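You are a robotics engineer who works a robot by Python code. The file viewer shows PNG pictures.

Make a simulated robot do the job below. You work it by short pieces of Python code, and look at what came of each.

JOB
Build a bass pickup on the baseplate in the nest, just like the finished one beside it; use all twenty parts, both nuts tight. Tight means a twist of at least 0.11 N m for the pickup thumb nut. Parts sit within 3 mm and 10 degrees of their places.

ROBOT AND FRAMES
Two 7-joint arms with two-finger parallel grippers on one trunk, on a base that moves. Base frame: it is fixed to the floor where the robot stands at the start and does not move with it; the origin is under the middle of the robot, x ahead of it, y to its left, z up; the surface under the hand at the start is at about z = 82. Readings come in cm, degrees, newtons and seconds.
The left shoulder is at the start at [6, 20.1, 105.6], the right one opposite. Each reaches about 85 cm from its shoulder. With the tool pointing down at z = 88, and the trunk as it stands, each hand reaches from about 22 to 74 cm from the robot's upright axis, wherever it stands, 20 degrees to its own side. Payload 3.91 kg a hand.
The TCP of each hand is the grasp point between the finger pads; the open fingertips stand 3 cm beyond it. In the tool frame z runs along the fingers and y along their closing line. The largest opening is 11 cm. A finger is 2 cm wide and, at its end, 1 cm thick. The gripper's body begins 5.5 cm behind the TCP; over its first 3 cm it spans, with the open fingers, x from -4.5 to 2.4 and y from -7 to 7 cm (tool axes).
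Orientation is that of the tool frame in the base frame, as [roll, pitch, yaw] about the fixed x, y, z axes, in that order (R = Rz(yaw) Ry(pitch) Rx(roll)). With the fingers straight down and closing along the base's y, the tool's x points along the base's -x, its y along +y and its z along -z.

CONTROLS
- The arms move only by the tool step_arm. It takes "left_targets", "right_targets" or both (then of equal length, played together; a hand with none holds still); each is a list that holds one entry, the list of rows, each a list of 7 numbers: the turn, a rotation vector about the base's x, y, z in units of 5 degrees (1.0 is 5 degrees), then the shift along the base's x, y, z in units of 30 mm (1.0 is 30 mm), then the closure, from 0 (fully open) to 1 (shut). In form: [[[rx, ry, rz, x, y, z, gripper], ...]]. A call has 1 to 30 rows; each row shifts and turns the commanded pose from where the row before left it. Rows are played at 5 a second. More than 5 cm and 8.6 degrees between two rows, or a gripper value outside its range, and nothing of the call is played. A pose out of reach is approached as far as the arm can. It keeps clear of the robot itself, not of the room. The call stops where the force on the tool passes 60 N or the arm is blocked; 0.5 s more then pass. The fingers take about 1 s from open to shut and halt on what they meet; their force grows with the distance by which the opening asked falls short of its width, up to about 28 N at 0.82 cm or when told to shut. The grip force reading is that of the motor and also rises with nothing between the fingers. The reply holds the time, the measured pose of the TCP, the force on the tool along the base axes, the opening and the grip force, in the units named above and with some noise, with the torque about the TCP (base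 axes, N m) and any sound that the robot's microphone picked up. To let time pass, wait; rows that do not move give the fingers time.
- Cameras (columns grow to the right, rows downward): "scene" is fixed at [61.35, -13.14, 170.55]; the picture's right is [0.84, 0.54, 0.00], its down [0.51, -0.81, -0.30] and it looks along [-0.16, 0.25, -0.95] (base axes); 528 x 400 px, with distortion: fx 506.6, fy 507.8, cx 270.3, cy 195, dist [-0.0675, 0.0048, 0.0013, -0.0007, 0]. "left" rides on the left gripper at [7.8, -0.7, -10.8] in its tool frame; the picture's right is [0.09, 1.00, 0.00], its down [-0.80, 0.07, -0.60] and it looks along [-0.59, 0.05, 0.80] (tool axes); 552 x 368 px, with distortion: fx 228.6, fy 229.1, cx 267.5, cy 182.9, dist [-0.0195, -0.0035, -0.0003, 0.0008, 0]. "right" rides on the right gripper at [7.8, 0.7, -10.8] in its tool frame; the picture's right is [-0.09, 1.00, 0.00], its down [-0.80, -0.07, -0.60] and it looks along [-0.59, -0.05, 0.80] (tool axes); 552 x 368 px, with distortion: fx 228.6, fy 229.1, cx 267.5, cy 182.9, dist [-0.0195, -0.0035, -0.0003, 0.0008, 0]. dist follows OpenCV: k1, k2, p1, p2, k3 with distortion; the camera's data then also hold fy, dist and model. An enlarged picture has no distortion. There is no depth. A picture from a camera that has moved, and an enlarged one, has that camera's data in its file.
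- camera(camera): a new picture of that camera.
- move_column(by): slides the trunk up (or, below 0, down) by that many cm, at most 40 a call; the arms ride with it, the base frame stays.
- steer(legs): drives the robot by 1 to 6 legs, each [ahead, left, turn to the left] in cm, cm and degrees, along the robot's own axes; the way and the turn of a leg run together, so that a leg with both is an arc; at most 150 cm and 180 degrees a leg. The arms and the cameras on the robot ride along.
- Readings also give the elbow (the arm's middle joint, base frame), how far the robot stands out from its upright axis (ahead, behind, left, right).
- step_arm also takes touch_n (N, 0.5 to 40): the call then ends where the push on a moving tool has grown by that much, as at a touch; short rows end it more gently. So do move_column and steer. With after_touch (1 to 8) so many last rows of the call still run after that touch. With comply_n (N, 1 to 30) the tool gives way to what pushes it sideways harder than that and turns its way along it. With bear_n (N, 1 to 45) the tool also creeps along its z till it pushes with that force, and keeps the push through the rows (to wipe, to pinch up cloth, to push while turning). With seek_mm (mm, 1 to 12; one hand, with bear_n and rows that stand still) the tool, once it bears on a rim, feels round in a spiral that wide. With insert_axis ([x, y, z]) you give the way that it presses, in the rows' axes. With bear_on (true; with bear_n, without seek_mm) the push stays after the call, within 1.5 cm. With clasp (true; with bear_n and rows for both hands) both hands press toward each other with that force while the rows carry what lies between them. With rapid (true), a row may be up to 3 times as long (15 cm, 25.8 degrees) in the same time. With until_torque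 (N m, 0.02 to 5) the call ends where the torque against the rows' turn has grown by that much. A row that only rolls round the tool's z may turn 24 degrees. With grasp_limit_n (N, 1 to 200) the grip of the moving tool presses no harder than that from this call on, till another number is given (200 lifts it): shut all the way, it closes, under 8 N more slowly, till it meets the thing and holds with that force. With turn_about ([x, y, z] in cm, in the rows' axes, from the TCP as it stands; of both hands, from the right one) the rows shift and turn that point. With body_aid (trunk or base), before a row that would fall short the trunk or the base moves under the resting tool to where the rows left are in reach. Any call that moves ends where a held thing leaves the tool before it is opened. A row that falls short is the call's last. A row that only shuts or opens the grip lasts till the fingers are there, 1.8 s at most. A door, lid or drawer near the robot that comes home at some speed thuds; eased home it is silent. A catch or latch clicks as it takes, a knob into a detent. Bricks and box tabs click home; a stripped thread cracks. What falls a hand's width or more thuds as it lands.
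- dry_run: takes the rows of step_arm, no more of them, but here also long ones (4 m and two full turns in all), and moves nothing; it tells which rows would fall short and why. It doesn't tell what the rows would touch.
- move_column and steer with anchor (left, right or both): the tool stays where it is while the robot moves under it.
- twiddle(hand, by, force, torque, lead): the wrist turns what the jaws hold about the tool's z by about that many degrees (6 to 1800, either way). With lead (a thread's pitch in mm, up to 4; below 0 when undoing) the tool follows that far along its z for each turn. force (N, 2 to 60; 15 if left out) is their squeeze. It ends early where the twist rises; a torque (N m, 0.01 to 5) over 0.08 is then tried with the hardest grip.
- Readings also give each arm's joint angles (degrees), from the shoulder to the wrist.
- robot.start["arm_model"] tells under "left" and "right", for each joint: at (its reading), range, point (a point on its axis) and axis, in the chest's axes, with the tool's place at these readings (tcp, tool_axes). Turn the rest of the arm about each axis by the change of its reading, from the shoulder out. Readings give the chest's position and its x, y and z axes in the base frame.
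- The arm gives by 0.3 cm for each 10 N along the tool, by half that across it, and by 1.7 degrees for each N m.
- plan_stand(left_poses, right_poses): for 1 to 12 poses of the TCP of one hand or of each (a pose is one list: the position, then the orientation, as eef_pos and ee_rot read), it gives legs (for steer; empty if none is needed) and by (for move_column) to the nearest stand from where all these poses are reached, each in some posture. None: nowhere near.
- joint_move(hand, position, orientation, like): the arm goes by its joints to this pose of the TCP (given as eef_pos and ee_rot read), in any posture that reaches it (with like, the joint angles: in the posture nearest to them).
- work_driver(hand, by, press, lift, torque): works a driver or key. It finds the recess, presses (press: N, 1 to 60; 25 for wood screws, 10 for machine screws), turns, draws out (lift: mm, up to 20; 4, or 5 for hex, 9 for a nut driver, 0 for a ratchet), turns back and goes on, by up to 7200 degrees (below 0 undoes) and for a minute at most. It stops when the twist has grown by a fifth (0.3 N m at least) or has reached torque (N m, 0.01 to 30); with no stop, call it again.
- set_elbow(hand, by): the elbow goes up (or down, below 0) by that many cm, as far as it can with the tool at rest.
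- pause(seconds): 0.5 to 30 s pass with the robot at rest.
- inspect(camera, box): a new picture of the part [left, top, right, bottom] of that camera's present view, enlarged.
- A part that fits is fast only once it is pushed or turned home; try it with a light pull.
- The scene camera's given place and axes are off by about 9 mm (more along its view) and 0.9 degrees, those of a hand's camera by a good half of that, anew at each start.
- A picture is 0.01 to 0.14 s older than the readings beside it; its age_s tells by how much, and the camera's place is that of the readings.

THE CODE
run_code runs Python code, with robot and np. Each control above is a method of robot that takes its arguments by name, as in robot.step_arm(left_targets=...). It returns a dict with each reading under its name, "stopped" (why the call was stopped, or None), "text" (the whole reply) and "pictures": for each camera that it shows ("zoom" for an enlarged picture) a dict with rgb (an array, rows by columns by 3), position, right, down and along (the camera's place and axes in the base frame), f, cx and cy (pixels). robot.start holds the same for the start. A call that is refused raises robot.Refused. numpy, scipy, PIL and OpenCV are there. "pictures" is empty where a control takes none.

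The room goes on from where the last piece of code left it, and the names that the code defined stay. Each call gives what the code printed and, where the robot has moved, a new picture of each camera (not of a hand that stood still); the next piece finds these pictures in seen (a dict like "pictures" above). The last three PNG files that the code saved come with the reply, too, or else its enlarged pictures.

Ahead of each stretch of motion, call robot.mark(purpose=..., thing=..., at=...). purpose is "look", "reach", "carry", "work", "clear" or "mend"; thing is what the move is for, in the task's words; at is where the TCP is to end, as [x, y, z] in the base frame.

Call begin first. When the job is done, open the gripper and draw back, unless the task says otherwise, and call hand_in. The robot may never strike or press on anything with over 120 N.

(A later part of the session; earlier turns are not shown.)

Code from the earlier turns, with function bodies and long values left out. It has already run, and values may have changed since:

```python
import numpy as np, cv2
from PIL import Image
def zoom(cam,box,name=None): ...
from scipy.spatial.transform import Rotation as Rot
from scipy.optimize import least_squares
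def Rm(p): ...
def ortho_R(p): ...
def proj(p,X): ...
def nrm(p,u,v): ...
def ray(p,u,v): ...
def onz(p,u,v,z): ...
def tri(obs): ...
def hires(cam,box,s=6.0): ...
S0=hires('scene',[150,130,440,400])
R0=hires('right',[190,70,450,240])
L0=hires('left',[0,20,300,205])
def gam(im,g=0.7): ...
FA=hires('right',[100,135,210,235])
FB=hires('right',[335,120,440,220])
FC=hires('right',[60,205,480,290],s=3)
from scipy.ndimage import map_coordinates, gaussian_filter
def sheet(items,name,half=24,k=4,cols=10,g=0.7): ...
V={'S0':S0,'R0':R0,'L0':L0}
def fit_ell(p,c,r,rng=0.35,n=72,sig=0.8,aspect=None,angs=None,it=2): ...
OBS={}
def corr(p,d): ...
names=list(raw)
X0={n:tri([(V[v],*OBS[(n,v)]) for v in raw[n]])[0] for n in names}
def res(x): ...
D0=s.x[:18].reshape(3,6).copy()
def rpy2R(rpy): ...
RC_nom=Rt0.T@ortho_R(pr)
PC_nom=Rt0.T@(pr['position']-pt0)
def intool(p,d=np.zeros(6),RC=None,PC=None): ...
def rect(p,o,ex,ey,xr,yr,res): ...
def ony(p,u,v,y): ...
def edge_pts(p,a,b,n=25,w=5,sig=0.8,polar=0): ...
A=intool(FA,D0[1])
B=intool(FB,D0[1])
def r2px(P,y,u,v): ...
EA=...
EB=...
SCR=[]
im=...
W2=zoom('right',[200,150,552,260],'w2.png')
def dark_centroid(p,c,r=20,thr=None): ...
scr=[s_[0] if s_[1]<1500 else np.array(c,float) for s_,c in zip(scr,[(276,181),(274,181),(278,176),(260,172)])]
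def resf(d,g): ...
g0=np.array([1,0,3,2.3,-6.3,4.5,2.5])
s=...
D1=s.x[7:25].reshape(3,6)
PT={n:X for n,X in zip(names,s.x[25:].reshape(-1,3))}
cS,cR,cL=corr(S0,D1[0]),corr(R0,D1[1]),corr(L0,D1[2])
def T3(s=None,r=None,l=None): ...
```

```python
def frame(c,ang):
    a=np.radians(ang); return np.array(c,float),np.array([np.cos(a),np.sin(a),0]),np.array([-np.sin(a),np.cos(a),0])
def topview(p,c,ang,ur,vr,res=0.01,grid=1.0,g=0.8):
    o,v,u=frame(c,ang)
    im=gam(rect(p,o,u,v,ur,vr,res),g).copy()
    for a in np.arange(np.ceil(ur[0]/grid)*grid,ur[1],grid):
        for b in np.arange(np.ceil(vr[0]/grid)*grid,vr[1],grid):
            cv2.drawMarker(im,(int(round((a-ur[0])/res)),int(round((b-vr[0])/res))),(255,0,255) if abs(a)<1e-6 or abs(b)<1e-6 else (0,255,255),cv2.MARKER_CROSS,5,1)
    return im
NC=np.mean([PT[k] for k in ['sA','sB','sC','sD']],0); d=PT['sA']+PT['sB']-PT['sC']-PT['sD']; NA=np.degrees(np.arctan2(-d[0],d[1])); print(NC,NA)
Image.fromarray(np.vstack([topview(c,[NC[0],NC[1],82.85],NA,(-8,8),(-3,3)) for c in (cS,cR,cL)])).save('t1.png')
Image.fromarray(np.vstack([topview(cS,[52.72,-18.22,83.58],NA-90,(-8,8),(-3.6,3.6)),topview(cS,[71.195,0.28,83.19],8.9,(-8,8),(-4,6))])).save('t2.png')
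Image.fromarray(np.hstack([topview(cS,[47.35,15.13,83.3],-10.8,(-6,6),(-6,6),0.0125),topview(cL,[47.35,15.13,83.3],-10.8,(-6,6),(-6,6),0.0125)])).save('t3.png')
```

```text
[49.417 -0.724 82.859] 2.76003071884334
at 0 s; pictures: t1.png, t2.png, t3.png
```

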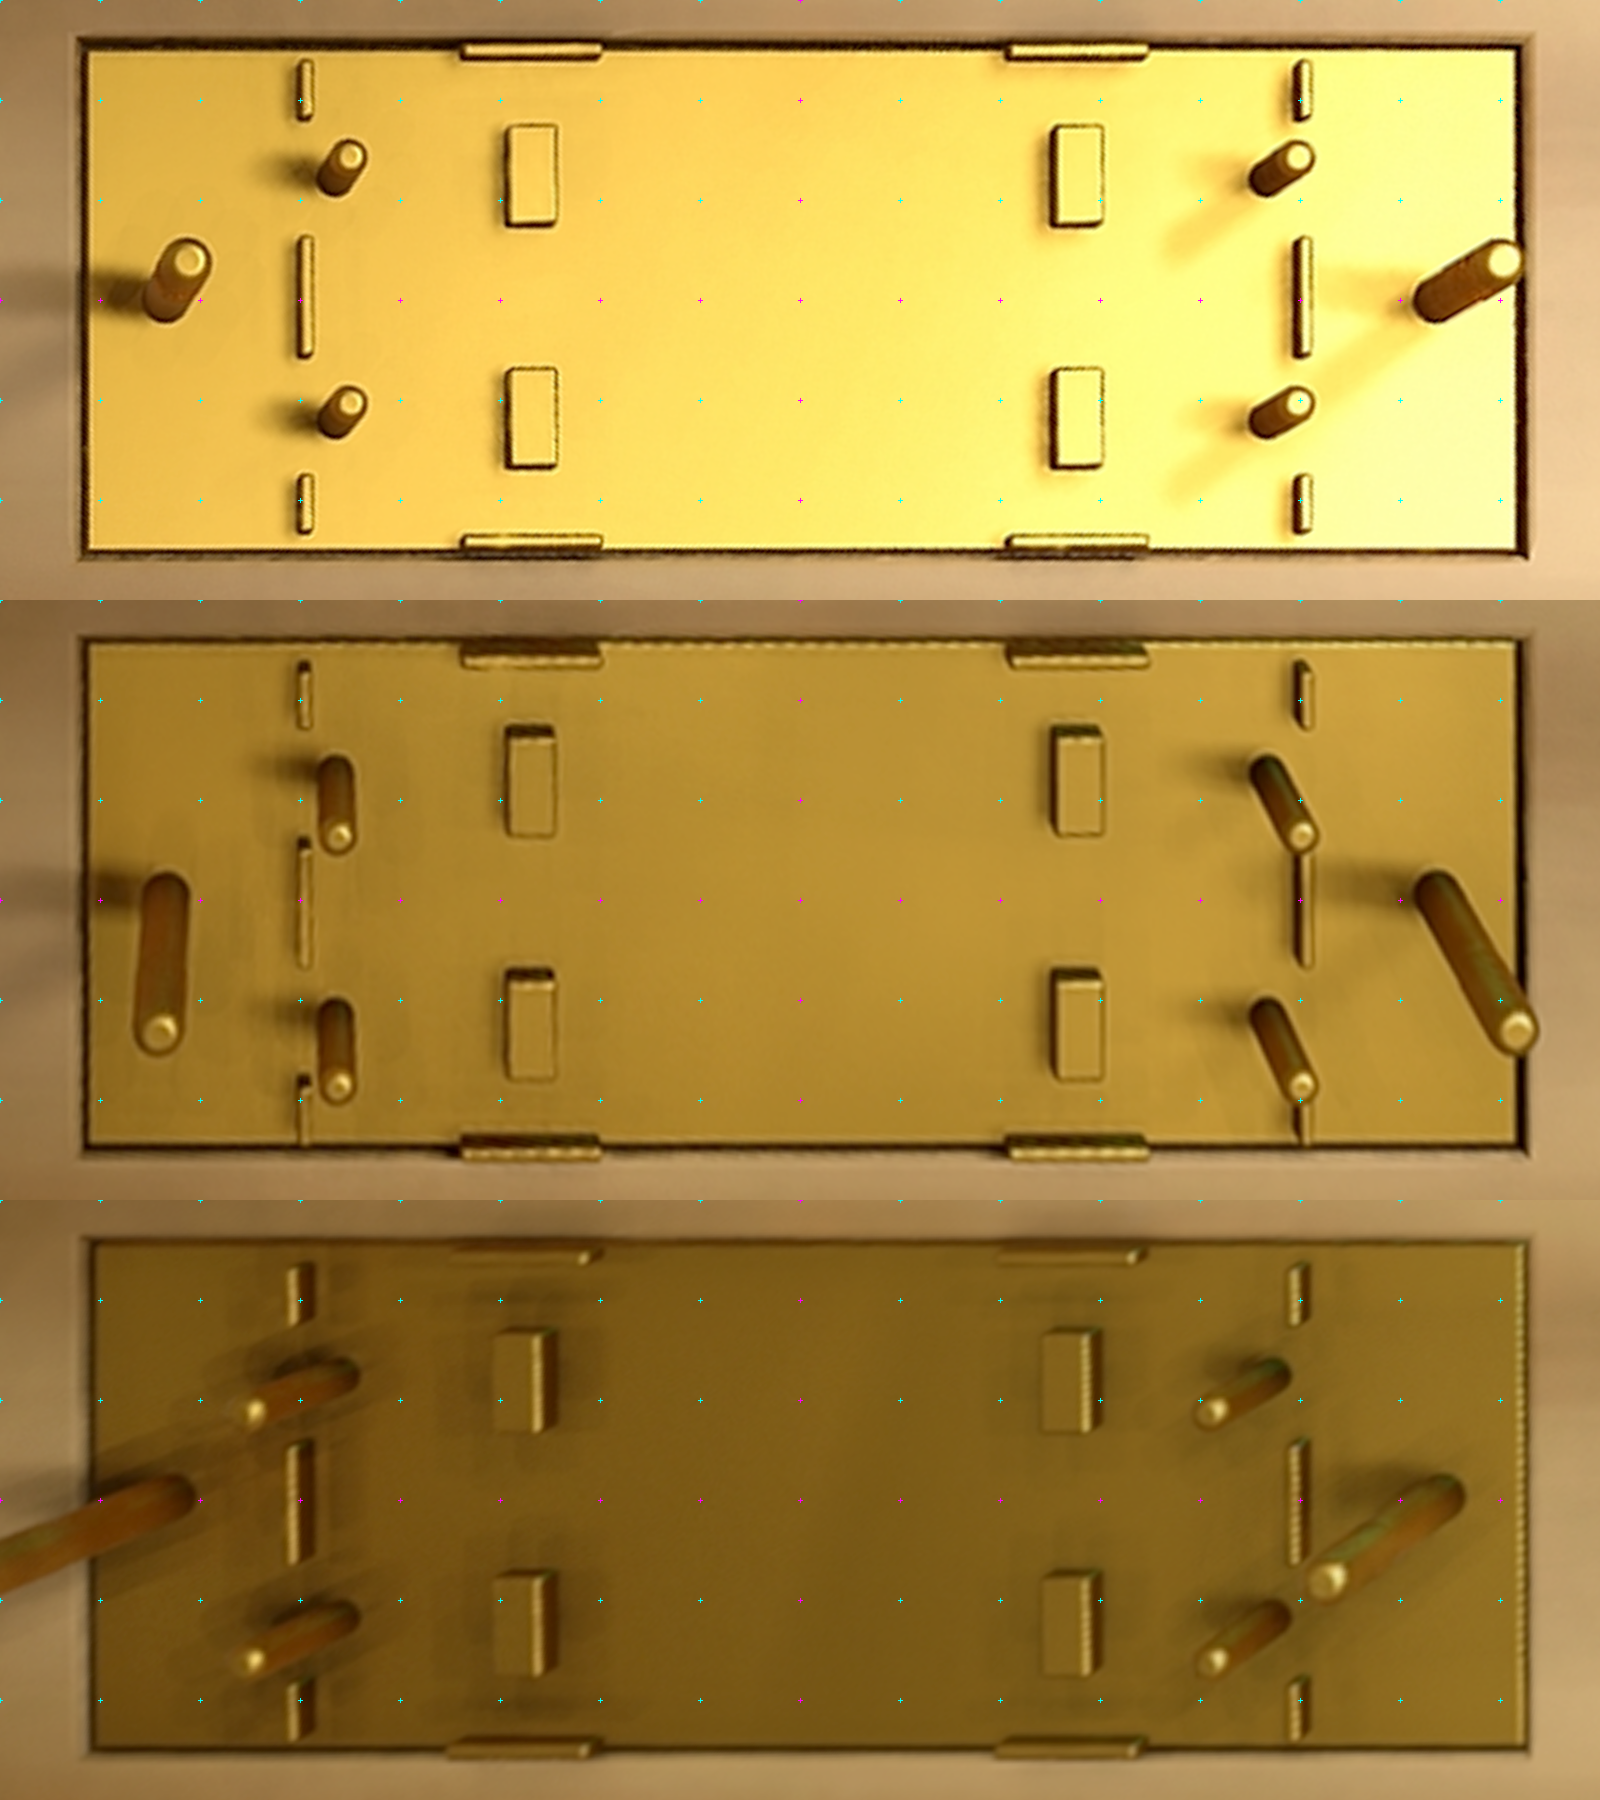

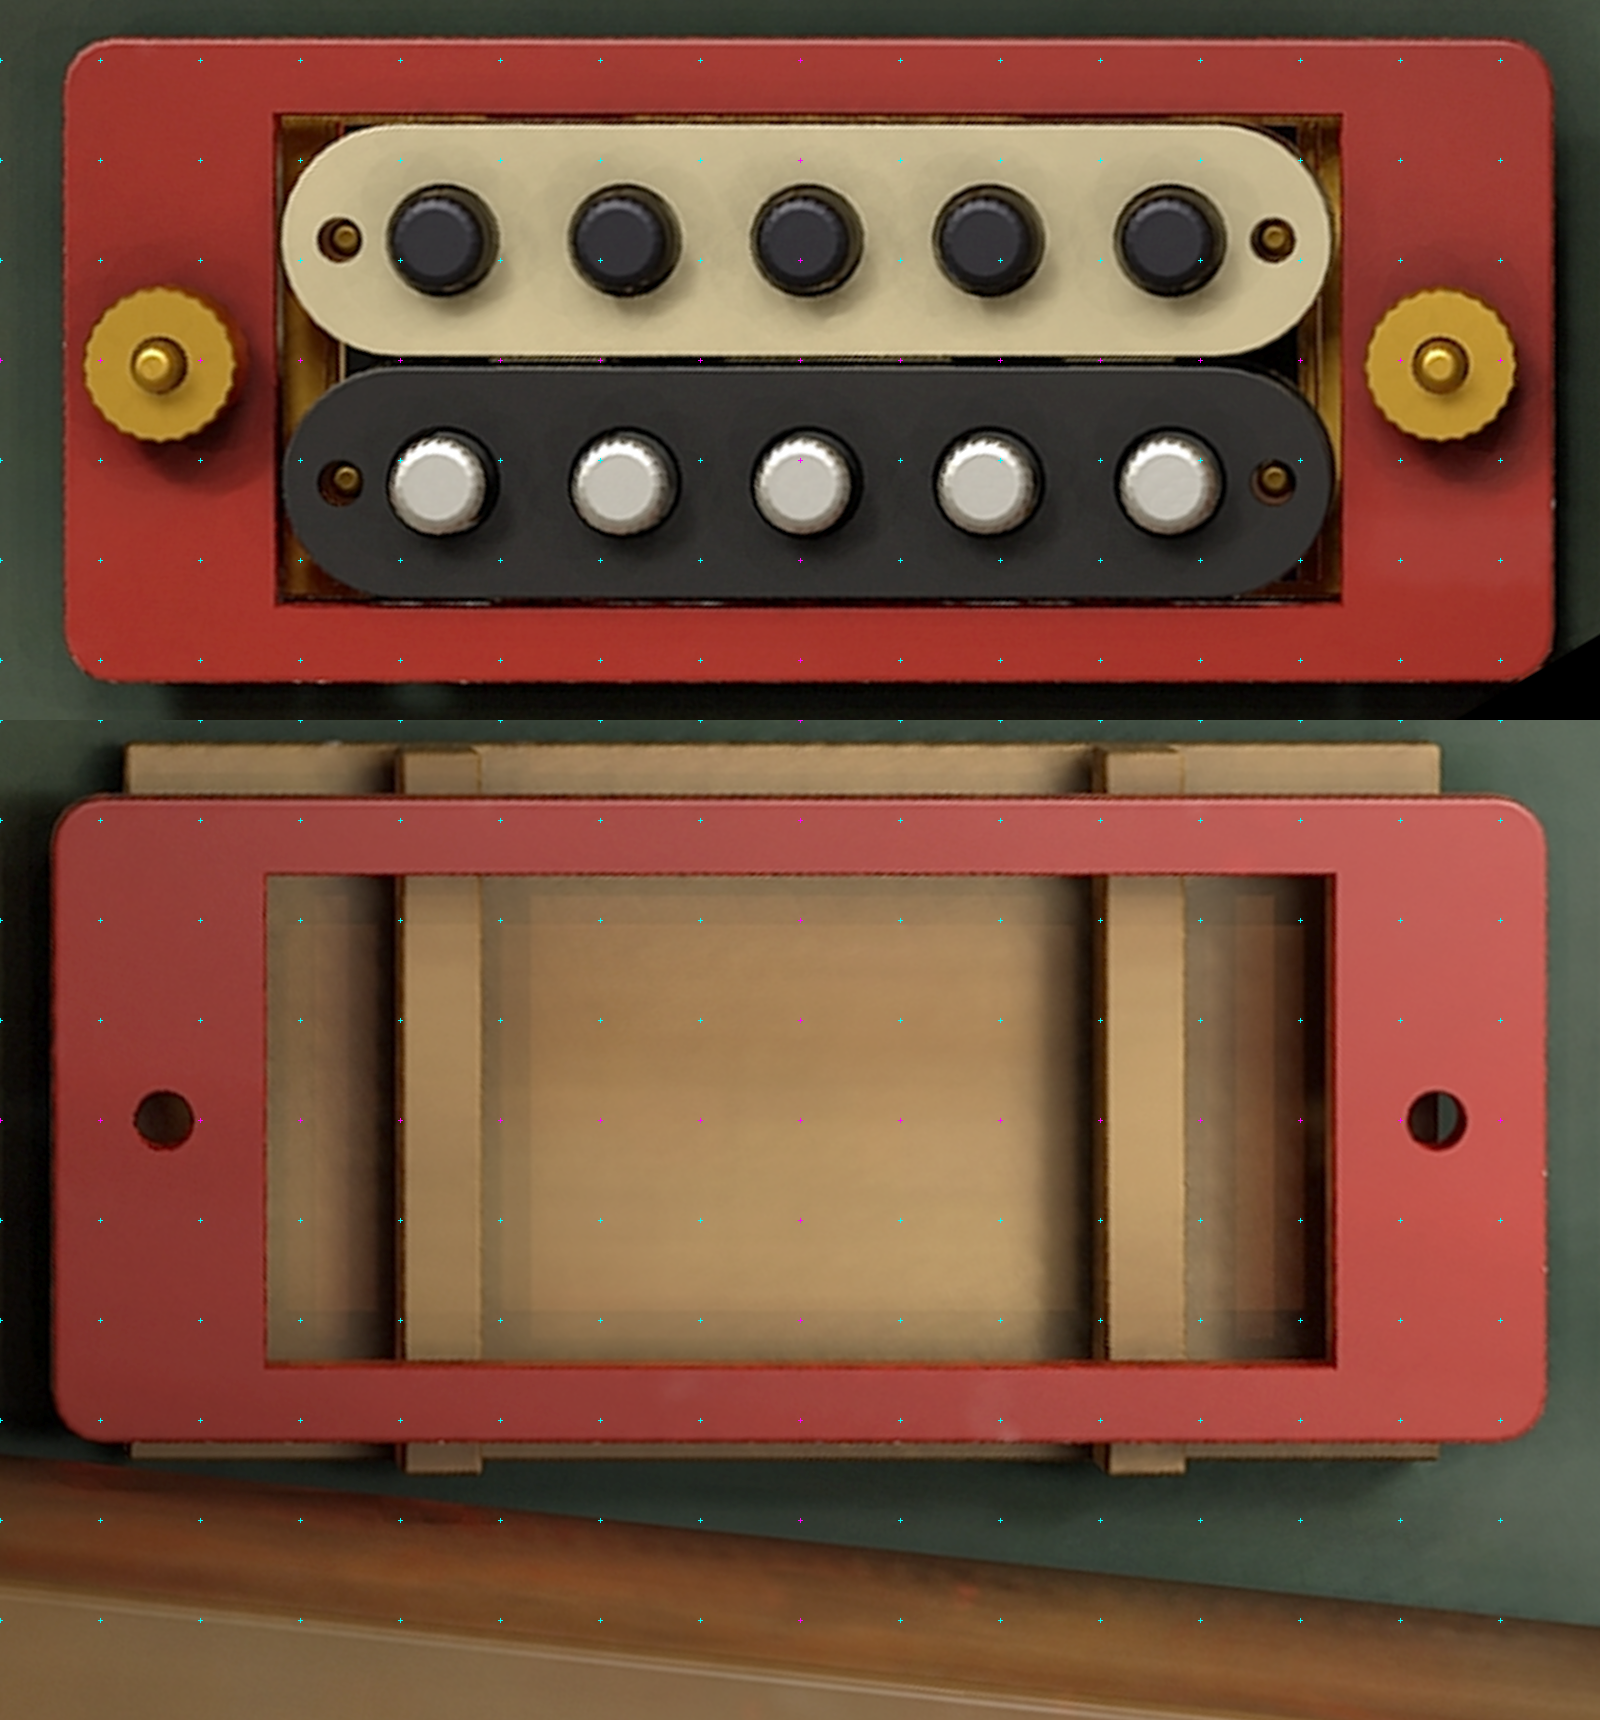

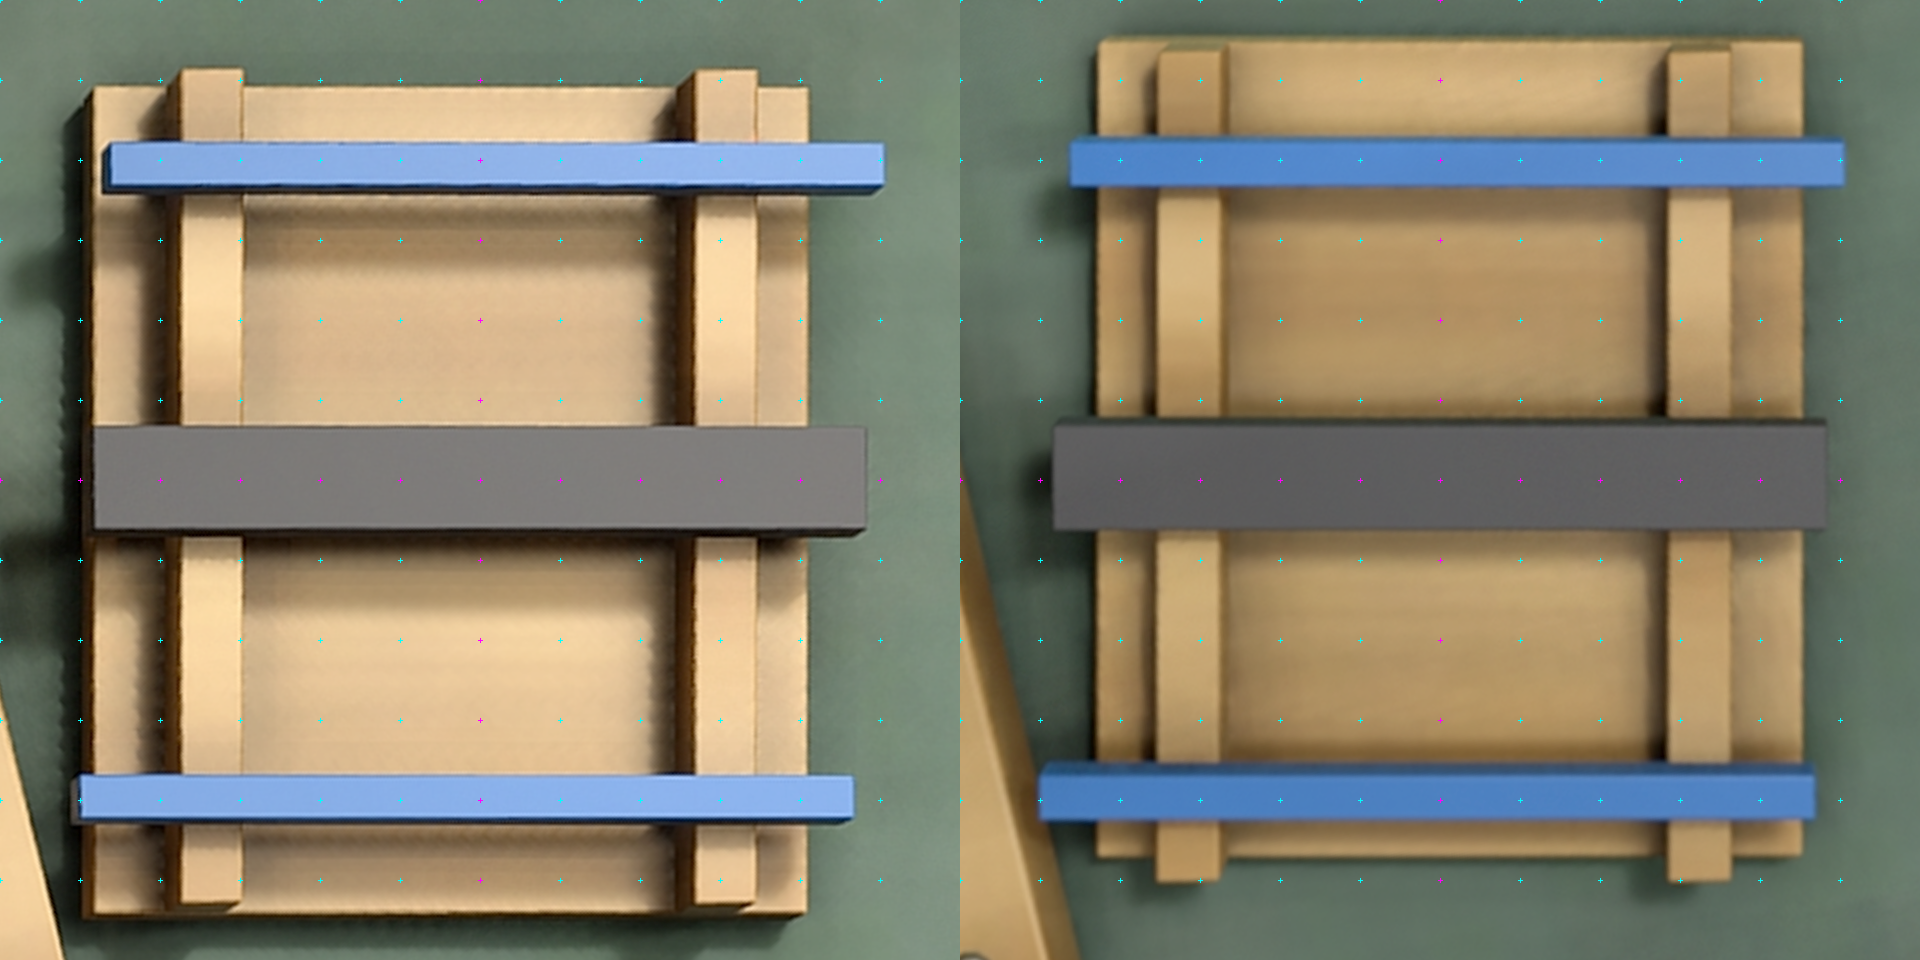

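```python
cW2=corr(W2,D1[1])
for z in [86,87,88,89,90,91]:
    print(z,onz(cS,1262,1590,z),onz(cS,1735,665,z),onz(cW2,405,203,z),onz(cW2,485,198,z))
for z in [81.3,81.5,81.7]:
    print(z,onz(cS,1213,1600,z),onz(cS,1735,578,z),onz(cR,192,917,z),onz(cR,545,890,z),onz(cL,496,1090,z),onz(cL,1560,1115,z))
A=intool(FA,D1[1]);B=intool(FB,D1[1])
a=rect(A,[0.99,-5.5,0],[0,-1,0],[0,0,1],(-1,3),(-4,3.7),0.01); b=rect(B,[0.99,5.5,0],[0,1,0],[0,0,1],(-1,3),(-4,3.7),0.01)
im=gam(np.hstack([a,b]),0.6).copy()
for x in range(0,800,50):
    for y in range(0,770,50): cv2.drawMarker(im,(x,y),(255,0,255),cv2.MARKER_CROSS,5,1)
Image.fromarray(im).save('prof.png')
M1=hires('left',[25,55,90,140]); 
Image.fromarray(cv2.resize(gam(M1['rgb'],0.55),None,fx=2,fy=2,interpolation=cv2.INTER_CUBIC)).save('M1.png')
```

```text
86 [76.337 -9.446 86.   ] [75.288 19.344 86.   ] [76.352 40.998 86.   ] [76.321 53.974 86.   ]
87 [76.157 -9.488 87.   ] [75.12  18.959 87.   ] [75.232 39.858 87.   ] [75.202 52.525 87.   ]
88 [75.977 -9.53  88.   ] [74.952 18.574 88.   ] [74.113 38.718 88.   ] [74.083 51.076 88.   ]
89 [75.796 -9.572 89.   ] [74.785 18.189 89.   ] [72.993 37.578 89.   ] [72.964 49.627 89.   ]
90 [75.616 -9.613 90.   ] [74.617 17.803 90.   ] [71.873 36.438 90.   ] [71.844 48.178 90.   ]
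91 [75.436 -9.655 91.   ] [74.45  17.418 91.   ] [70.753 35.298 91.   ] [70.725 46.729 91.   ]
81.3 [ 76.185 -10.211  81.3  ] [74.823 23.578 81.3  ] [ 77.027 -24.57   81.3  ] [76.714 -7.21  81.3  ] [ 77.14  -24.644  81.3  ] [74.663 20.542 81.3  ]
81.5 [ 76.152 -10.218  81.5  ] [74.793 23.495 81.5  ] [ 76.823 -24.494  81.5  ] [76.511 -7.209 81.5  ] [ 76.954 -24.432  81.5  ] [74.487 20.545 81.5  ]
81.7 [ 76.118 -10.224  81.7  ] [74.762 23.413 81.7  ] [ 76.619 -24.419  81.7  ] [76.308 -7.207 81.7  ] [ 76.767 -24.22   81.7  ] [74.312 20.548 81.7  ]
at 0 s; pictures: prof.png, M1.png
```

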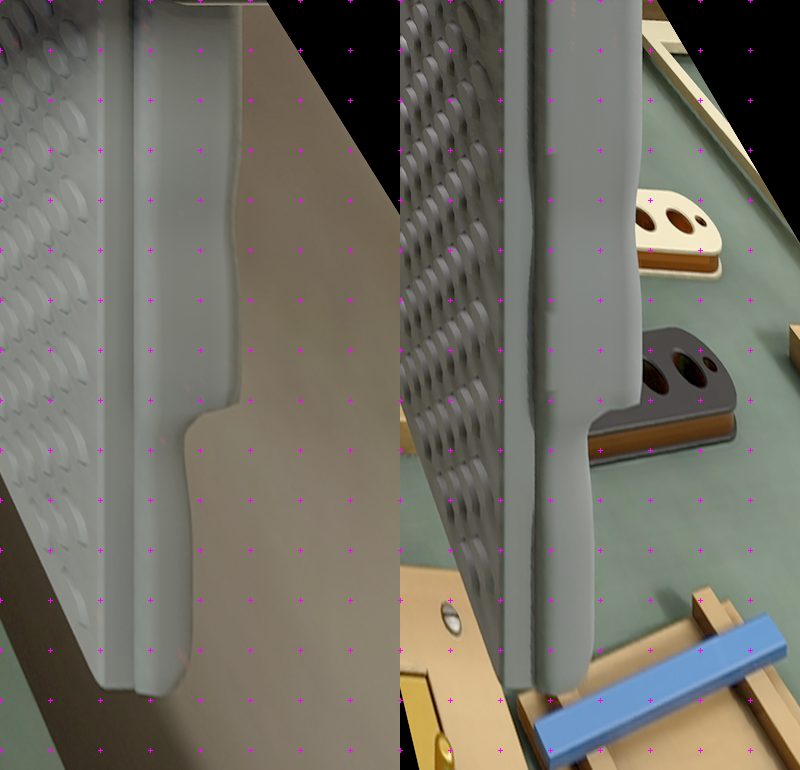

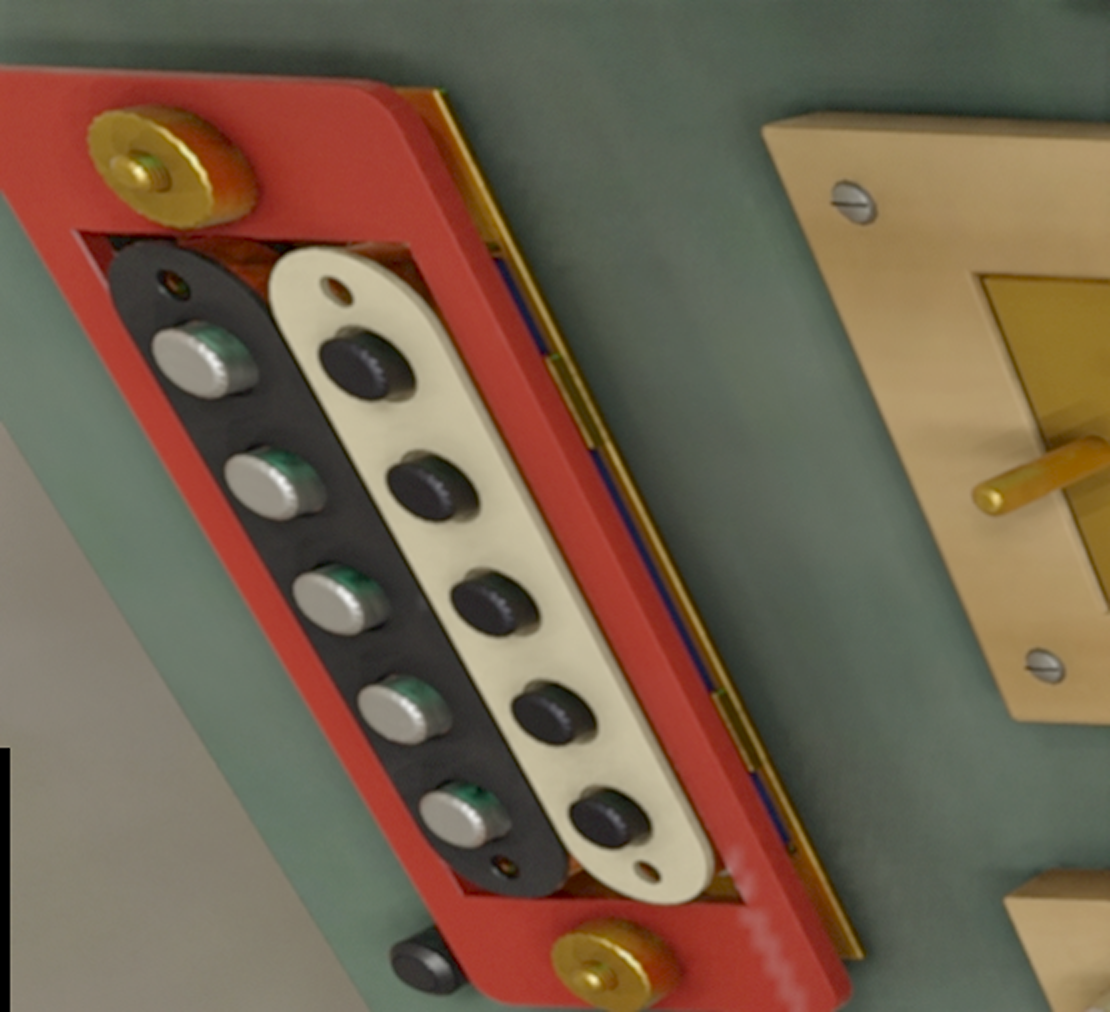

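```python
U1=zoom('right',[180,0,552,120]); Image.fromarray(cv2.resize(gam(U1['rgb'],0.5),None,fx=2,fy=2)).save('u1.png')
U2=zoom('scene',[0,80,300,400]); Image.fromarray(cv2.resize(gam(U2['rgb'],0.6),None,fx=2,fy=2)).save('u2.png')
poses=[[70.4,5.5,85.7,180,0,-81.1],[63.1,22.6,85,180,0,-87],[41.2,-2,84.6,180,0,-87],[49.7,-7,87.5,180,0,-87],[62.6,9,86.6,180,0,-87],[47.3,15,85.7,180,0,-101]]
print(robot.plan_stand(right_poses=poses))
print(robot.plan_stand(left_poses=poses))
for n,a in {'model window':((227,1182),None,(313,347)),'model win2':((131,1340),(110,362),(133,347)),'model nut':((142,1240),(165,336),(177,313)),
  'rack corner':((607,312),None,(1294,198)),'model plate':(None,(243,278),(330,271))}.items(): print(n,T3(*a))
```

```text
{'stopped': None, 'text': 'legs: [[7.5, 15.0, 0.0], [0.0, 0.0, 15.0]]\nby: 0.0', 'legs': [[7.5, 15.0, 0.0], [0.0, 0.0, 15.0]], 'by': 0.0, 'pictures': {}}
{'stopped': None, 'text': 'legs: [[15.0, 0.0, 0.0]]\nby: 0.0', 'legs': [[15.0, 0.0, 0.0]], 'by': 0.0, 'pictures': {}}
model window (array([ 47.25 , -16.058,  83.128]), [0.035, 0.035])
model win2 (array([ 47.564, -20.895,  83.333]), [0.045, 0.079, 0.06])
model nut (array([ 46.415, -18.543,  84.067]), [0.017, 0.024, 0.019])
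rack corner (array([41.337, 11.653, 81.597]), [0.015, 0.015])
model plate (array([ 45.552, -16.06 ,  81.504]), [0.037, 0.037])
at 0 s; pictures: scene, u1.png, u2.png
```

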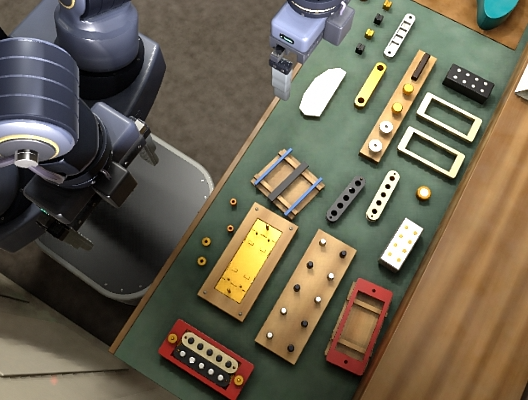

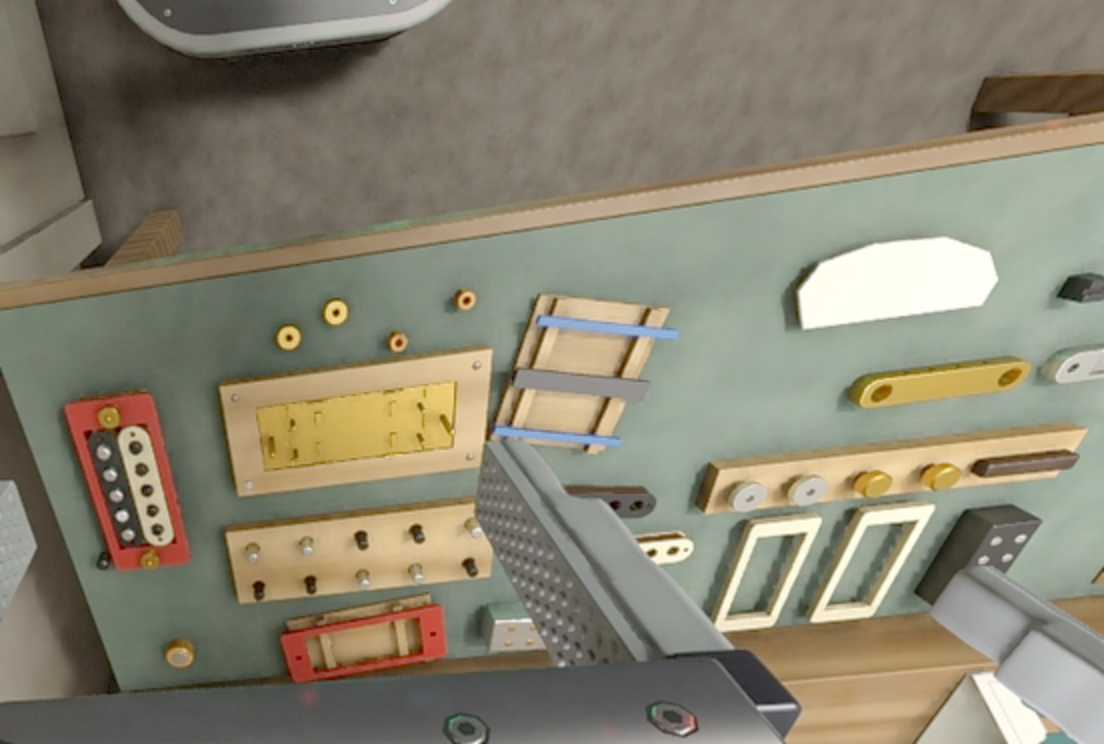

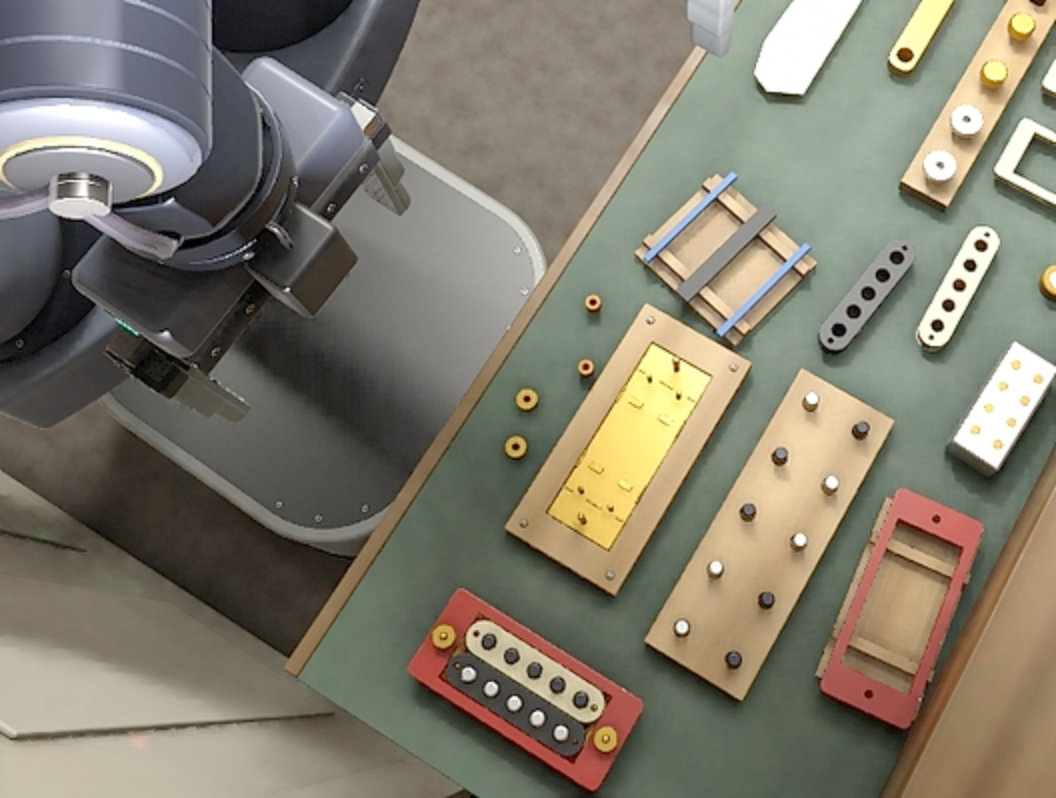

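```python
cU=corr(U1,D1[1])
print('leg foot',onz(cU,88,106,0),onz(cU,490,40,0),'base front',[onz(cU,150,27,z) for z in (5,15,25)],'table edge',onz(cU,150,122,81.4),onz(cU,400,82,81.4))
print('base side',[onz(corr(U2,D1[0]),120,256,z) for z in (15,25)])
def Rdown(yaw): return rpy2R([180,0,yaw])
p0=np.array(robot.start['right_eef_pos']); R0_=rpy2R(robot.start['right_ee_rot'])
def dry(targets,off,p=p0,R=R0_):
    rows=[]
    for t in targets:
        q=np.array(t[:3])-np.array([off[0],off[1],0]); Rn=Rdown(t[3])
        rv=np.degrees(Rot.from_matrix(Rn@R.T).as_rotvec())
        rows.append(list(rv/5)+list((q-p)/3)+[0.5]); p,R=q,Rn
    return robot.dry_run(right_targets=[[list(map(float,r)) for r in rows]])['text']
tg=[[47.3,15,85.7,-101],[49.4,-.7,85.8,-87],[63.1,22.6,85,-87],[63.1,22.6,92,-87],[62.6,9,86.6,-87],[70.4,5.5,85.7,-81],[70.4,5.5,94,-81],[41.2,-2,84.6,-87],[42.5,-5.3,84.6,-87],[49.7,-7,87.5,-87]]
for off in [(7,12),(9,14)]:
    print(off,dry(tg,off))
```

```text
leg foot [ 43.29  -20.975   0.   ] [ 36.636 107.942   0.   ] base front [array([24.155,  1.128,  5.   ]), array([24.576,  0.478, 15.   ]), array([24.997, -0.171, 25.   ])] table edge [36.93  -4.239 81.4  ] [35.277 26.362 81.4  ]
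base side [array([  4.443, -24.994,  15.   ]), array([  8.111, -24.216,  25.   ])]
(7, 12) every row is in reach
(9, 14) every row is in reach
at 0 s; pictures: scene
```

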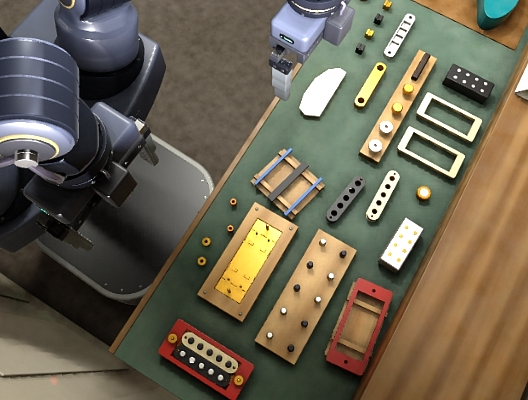

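```python
LOG=[]
def rd(r,keys=('time','stopped','right_eef_pos','right_ee_rot','right_contact_force','right_ft_torque','right_opening','right_grip_force','right_joint angles')):
    print({k.replace('right_',''):r.get(k) for k in keys})
robot.mark(purpose='reach',thing='magnet',at=[45.5,6.4,117.2])
r=robot.steer(legs=[[8.5,14,0]]); LOG.append(r)
print(r['text']); print(r['pictures'].keys())
```

```text
time: 1.8
left_eef_pos: [52.94, 35.73, 114.1]
left_ee_rot: [180.0, -0.2, -179.7]
left_contact_force: [0.8, 0.6, 0.6]
left_ft_torque: [-0.03, -0.03, 0.04]
left_opening: 11.0
left_grip_force: 0.0
left_joint angles: [-12.5, 14.4, 0.0, 84.8, -19.6, 85.6, 14.9]
left_elbow: [22.87, 43.43, 136.73]
right_eef_pos: [45.65, 6.59, 117.18]
right_ee_rot: [-179.8, -0.1, -179.9]
right_contact_force: [0.1, 0.5, -0.3]
right_ft_torque: [-0.01, 0.01, 0.0]
right_opening: 11.0
right_grip_force: 0.0
right_joint angles: [-29.3, 13.7, 8.9, 89.3, -17.7, 90.0, 40.2]
right_elbow: [21.58, -13.89, 137.95]
trunk travel left (down, up): [-50.0, 9.0]
robot x, y, heading: [8.96, 14.11, 0.2]
stands out: [49.1, 28.7, 36.6, 35.2]
chest position: [8.71, 14.09, 105.59]
chest axes: [[1.0, 0.0026, -0.0018], [-0.0026, 1.0, -0.0006], [0.0018, 0.0006, 1.0]]
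dict_keys([])
at 2 s; pictures: scene, right, left
```

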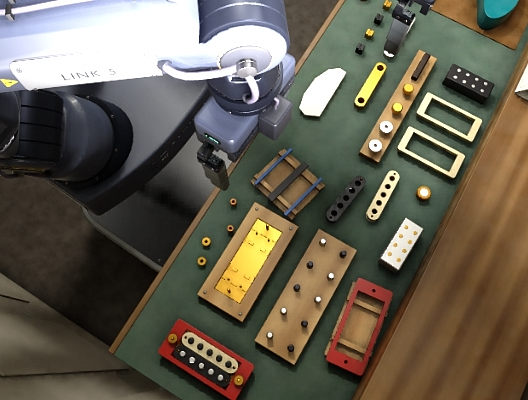

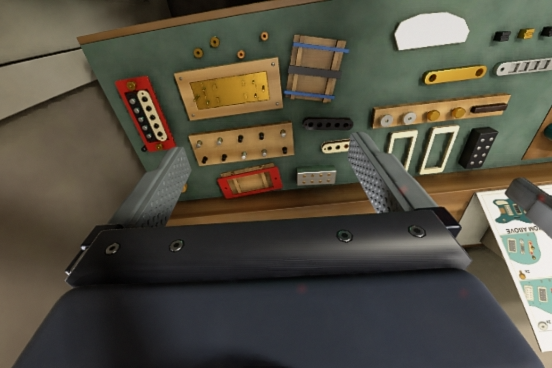

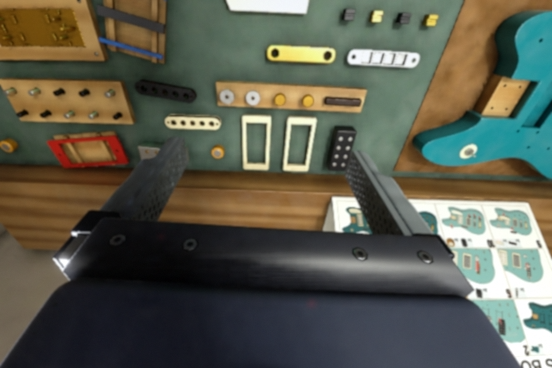

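```python
R1=hires('right',[105,20,370,205]); V['R1']=R1
def toolpose(p):
    R=ortho_R(p)@RC_nom.T; return p['position']-R@PC_nom,R
def eul(R): return Rot.from_matrix(R).as_euler('xyz',degrees=True)
for p in (seen['right'],R1):
    t,R=toolpose(p); print(t,eul(R),p['position'])
print(R1['pos_sd'])
# hole radii (cm) of the round features, for automatic finding
RAD={'n1':.28,'n2':.28,'sl1':.28,'sl2':.28,'rh1':.305,'rh2':.305,'kb1':.225,'kb2':.225,'cb1':.225,'cb2':.225,'m1':.225,'m2':.225,'sA':.3,'sB':.3,'sC':.3,'sD':.3,'gk':.3,'w1':.34,'w2':.34,'w3':.34,'w4':.34}
def pred_ell(c,X,rad):
    X=np.array(X,float);u=proj(c,X); J=np.stack([proj(c,X+[.01,0,0])-u,proj(c,X+[0,.01,0])-u],1)*100*rad
    w,Q=np.linalg.eigh(J@J.T); return u,Q@np.diag(np.sqrt(w))@Q.T
def find(p,c,X,rad,shift=(0,0),rng=0.35,angs=None):
    u,A=pred_ell(c,X,rad); r=np.sqrt(np.linalg.det(A))
    cc,AA,e=fit_ell(p,u+shift,r,aspect=A/r,rng=rng,angs=angs,it=3)
    return cc,AA,e,cc-u
c1=corr(R1,D1[1]); items=[]
for n in RAD:
    u,A=pred_ell(c1,PT[n],RAD[n])
    if 20<u[0]<R1['rgb'].shape[1]-20 and 20<u[1]<R1['rgb'].shape[0]-20: items.append((R1,u,A,n))
sheet(items,'sh.png',half=20,k=4,cols=10)
```

```text
[ 45.635   6.617 117.252] [-179.993   -0.084 -179.863] [ 37.92   7.32 128.02]
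[ 45.635   6.617 117.252] [-179.993   -0.084 -179.863] [ 37.92   7.32 128.02]
[0. 0. 0.]
at 2 s; pictures: sh.png
```

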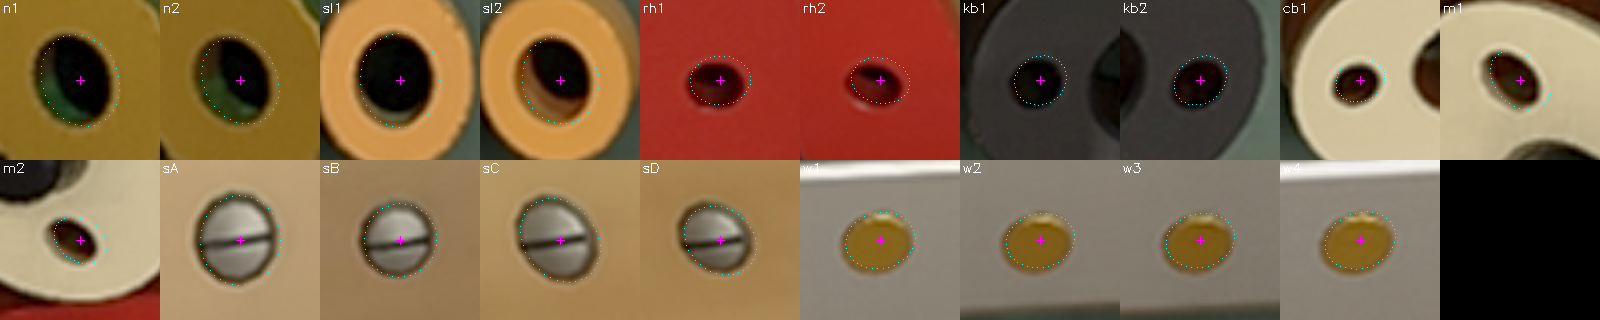

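```python
for n in RAD:
    u,A=pred_ell(c1,PT[n],RAD[n])
    if 20<u[0]<R1['rgb'].shape[1]-20 and 20<u[1]<R1['rgb'].shape[0]-20 and n[0]!='w':
        OBS[(n,'R1')]=find(R1,c1,PT[n],RAD[n]*0.92,shift=(-1,0))[0]
PAIRS=[(robot.start,robot.start['pictures']['right']),(LOG[-1],R1)]
ST={'grip':0.0}
def campic():
    return robot.camera(camera='right')['pictures']['right']
def now():
    return toolpose(campic())
def yaw_of(R): return np.degrees(np.arctan2(R[1,0],R[0,0]))
def clos(w): return float(np.clip(1-w/11.0,0,1))
def path_rows(p0,R0,pts,R1=None,w=None,v=3.2,wv=7.0,blend=2.5,rot_span=(0,1),grip_span=(0,1),hold=0,nmin=2,ramp=0.3):
    # smooth path from p0 through pts; v cm a row, wv degrees a row
    P=[np.array(p0,float)]+[np.array(q,float) for q in pts]
    D=[P[0]]
    for i in range(1,len(P)-1):
        a,b,c=P[i-1],P[i],P[i+1]; la,lc=np.linalg.norm(b-a),np.linalg.norm(c-b)
        ra=min(blend,la*(0.7 if i==1 else 0.5)); rc=min(blend,lc*(0.7 if i==len(P)-2 else 0.5))
        s_=b+(a-b)*ra/max(la,1e-9); e_=b+(c-b)*rc/max(lc,1e-9)
        for t in np.linspace(0,1,15): D.append((1-t)**2*s_+2*t*(1-t)*b+t*t*e_)
    D.append(P[-1]); D=np.array(D); S=np.r_[0,np.cumsum(np.linalg.norm(np.diff(D,axis=0),axis=1))]; L=S[-1]
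    rv=np.zeros(3) if R1 is None else np.degrees(Rot.from_matrix(R1@R0.T).as_rotvec())
    g0=ST['grip']; g1=g0 if w is None else clos(w)
    for n in range(nmin,31):
        tt=np.linspace(0,1,n*20+1); vel=np.minimum(1,np.minimum(tt,1-tt)/ramp+0.08); f=np.cumsum(vel); f=(f-f[0])/(f[-1]-f[0]); f=f[::20]
        Q=np.stack([np.interp(f*L,S,D[:,k]) for k in range(3)],1) if L>1e-9 else np.repeat(D[:1],n+1,0)
        fr=np.clip((f-rot_span[0])/(rot_span[1]-rot_span[0]),0,1); fg=np.clip((f-grip_span[0])/(grip_span[1]-grip_span[0]),0,1)
        if np.linalg.norm(np.diff(Q,axis=0),axis=1).max()<=v and np.diff(fr).max()*np.linalg.norm(rv)<=wv: break
    rows=[list(rv*(fr[i+1]-fr[i])/5)+list((Q[i+1]-Q[i])/3)+[g0+(g1-g0)*fg[i+1]] for i in range(n)]
    rows+=[[0,0,0,0,0,0,g1]]*hold
    return [[float(x) for x in r] for r in rows]
def play(rows,quiet=False,**kw):
    r=robot.step_arm(right_targets=[rows],**kw); LOG.append(r); ST['grip']=rows[-1][6]
    p=campic(); PAIRS.append((r,p)); t,R=toolpose(p); ST['p'],ST['R']=t,R
    if not quiet:
        print(f"t={r['time']} n={len(rows)} stop={r['stopped']} pos={t} rot={eul(R)} read={r['right_eef_pos']} F={r['right_contact_force']} T={r['right_ft_torque']} open={r['right_opening']} gf={r['right_grip_force']}")
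        extra=[k for k in r if k not in robot.start and k!='pictures']
        if extra: print({k:r[k] for k in extra})
    return r
ST['p'],ST['R']=now()
o,v_,u_=frame([47.35,15.13,83.3],-10.8); MAG=o-0.03*v_
tgt=np.array([MAG[0],MAG[1],89.8])
robot.mark(purpose='reach',thing='magnet',at=[float(MAG[0]),float(MAG[1]),85.9])
rows=path_rows(ST['p'],ST['R'],[tgt+[0,0,7],tgt],Rdown(-100.8),w=2.6,rot_span=(0,0.9),blend=6,wv=8,ramp=0.22)
print(len(rows),robot.dry_run(right_targets=[rows])['text'])
r=play(rows); print(tgt); print(r['text'])
```

```text
14 every row is in reach
t=5.6 n=14 stop=None pos=[47.305 14.932 89.684] rot=[ 179.897   -0.133 -100.906] read=[47.22, 15.03, 89.57] F=[0.1, -1.2, -0.1] T=[-0.01, -0.03, -0.07] open=3.14 gf=0.1
{"right joints allow a turn about the tool's z of": [270.0, -180.0]}
[47.321 15.136 89.8  ]
time: 5.6
left_eef_pos: [52.9, 35.69, 114.13]
left_ee_rot: [180.0, -0.1, -179.8]
left_contact_force: [0.1, 0.4, 0.0]
left_ft_torque: [0.0, 0.01, -0.01]
left_opening: 11.0
left_grip_force: 0.1
left_joint angles: [-12.6, 14.3, 0.0, 84.9, -19.6, 85.6, 15.0]
left_elbow: [22.64, 43.8, 137.13]
right_eef_pos: [47.22, 15.03, 89.57]
right_ee_rot: [180.0, -0.2, -101.0]
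right_contact_force: [0.1, -1.2, -0.1]
right_ft_torque: [-0.01, -0.03, -0.07]
right_opening: 3.14
right_grip_force: 0.1
right_joint angles: [-21.9, 45.2, 14.8, 106.4, -37.8, 48.1, -15.1]
right_elbow: [36.77, -5.83, 130.91]
right joints allow a turn about the tool's z of: [270.0, -180.0]
trunk travel left (down, up): [-50.0, 9.0]
robot x, y, heading: [8.95, 14.1, 0.2]
stands out: [49.0, 28.7, 36.6, 29.2]
chest position: [8.71, 14.08, 105.59]
chest axes: [[1.0, 0.0025, -0.0018], [-0.0025, 1.0, -0.0005], [0.0018, 0.0006, 1.0]]
at 6 s; pictures: scene, right
```

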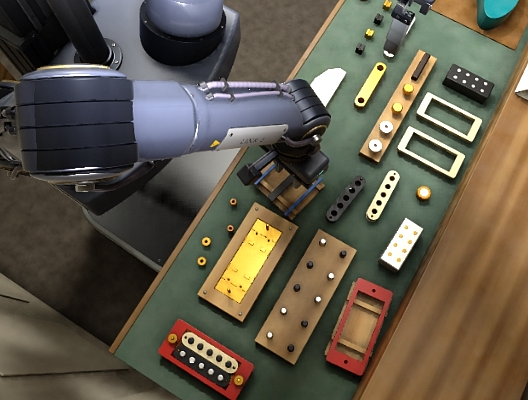

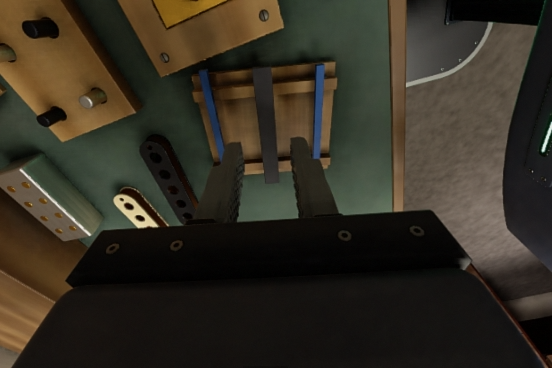

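```python
t,R=now(); print(t,eul(R))
R2=hires('right',[100,0,350,235]); V['R2']=R2; print(R2['pos_sd'],R2['rgb'].shape)
c2=corr(R2,D1[1])
Image.fromarray(gam(R2['rgb'],0.55)).save('R2.png')
items=[]
for n in RAD:
    u,A=pred_ell(c2,PT[n],RAD[n])
    if 20<u[0]<R2['rgb'].shape[1]-20 and 20<u[1]<R2['rgb'].shape[0]-20: items.append((R2,u,A,n))
sheet(items,'sh.png',half=40,k=2,cols=6,g=0.5)
Image.fromarray(topview(c2,[47.35,15.13,83.3],-10.8,(-6,6),(-6,6),0.0125,g=0.55)).save('t3.png')
```

```text
[47.305 14.932 89.684] [ 179.897   -0.133 -100.906]
[0. 0. 0.] (1432, 1525, 3)
at 6 s; pictures: R2.png, sh.png, t3.png
```

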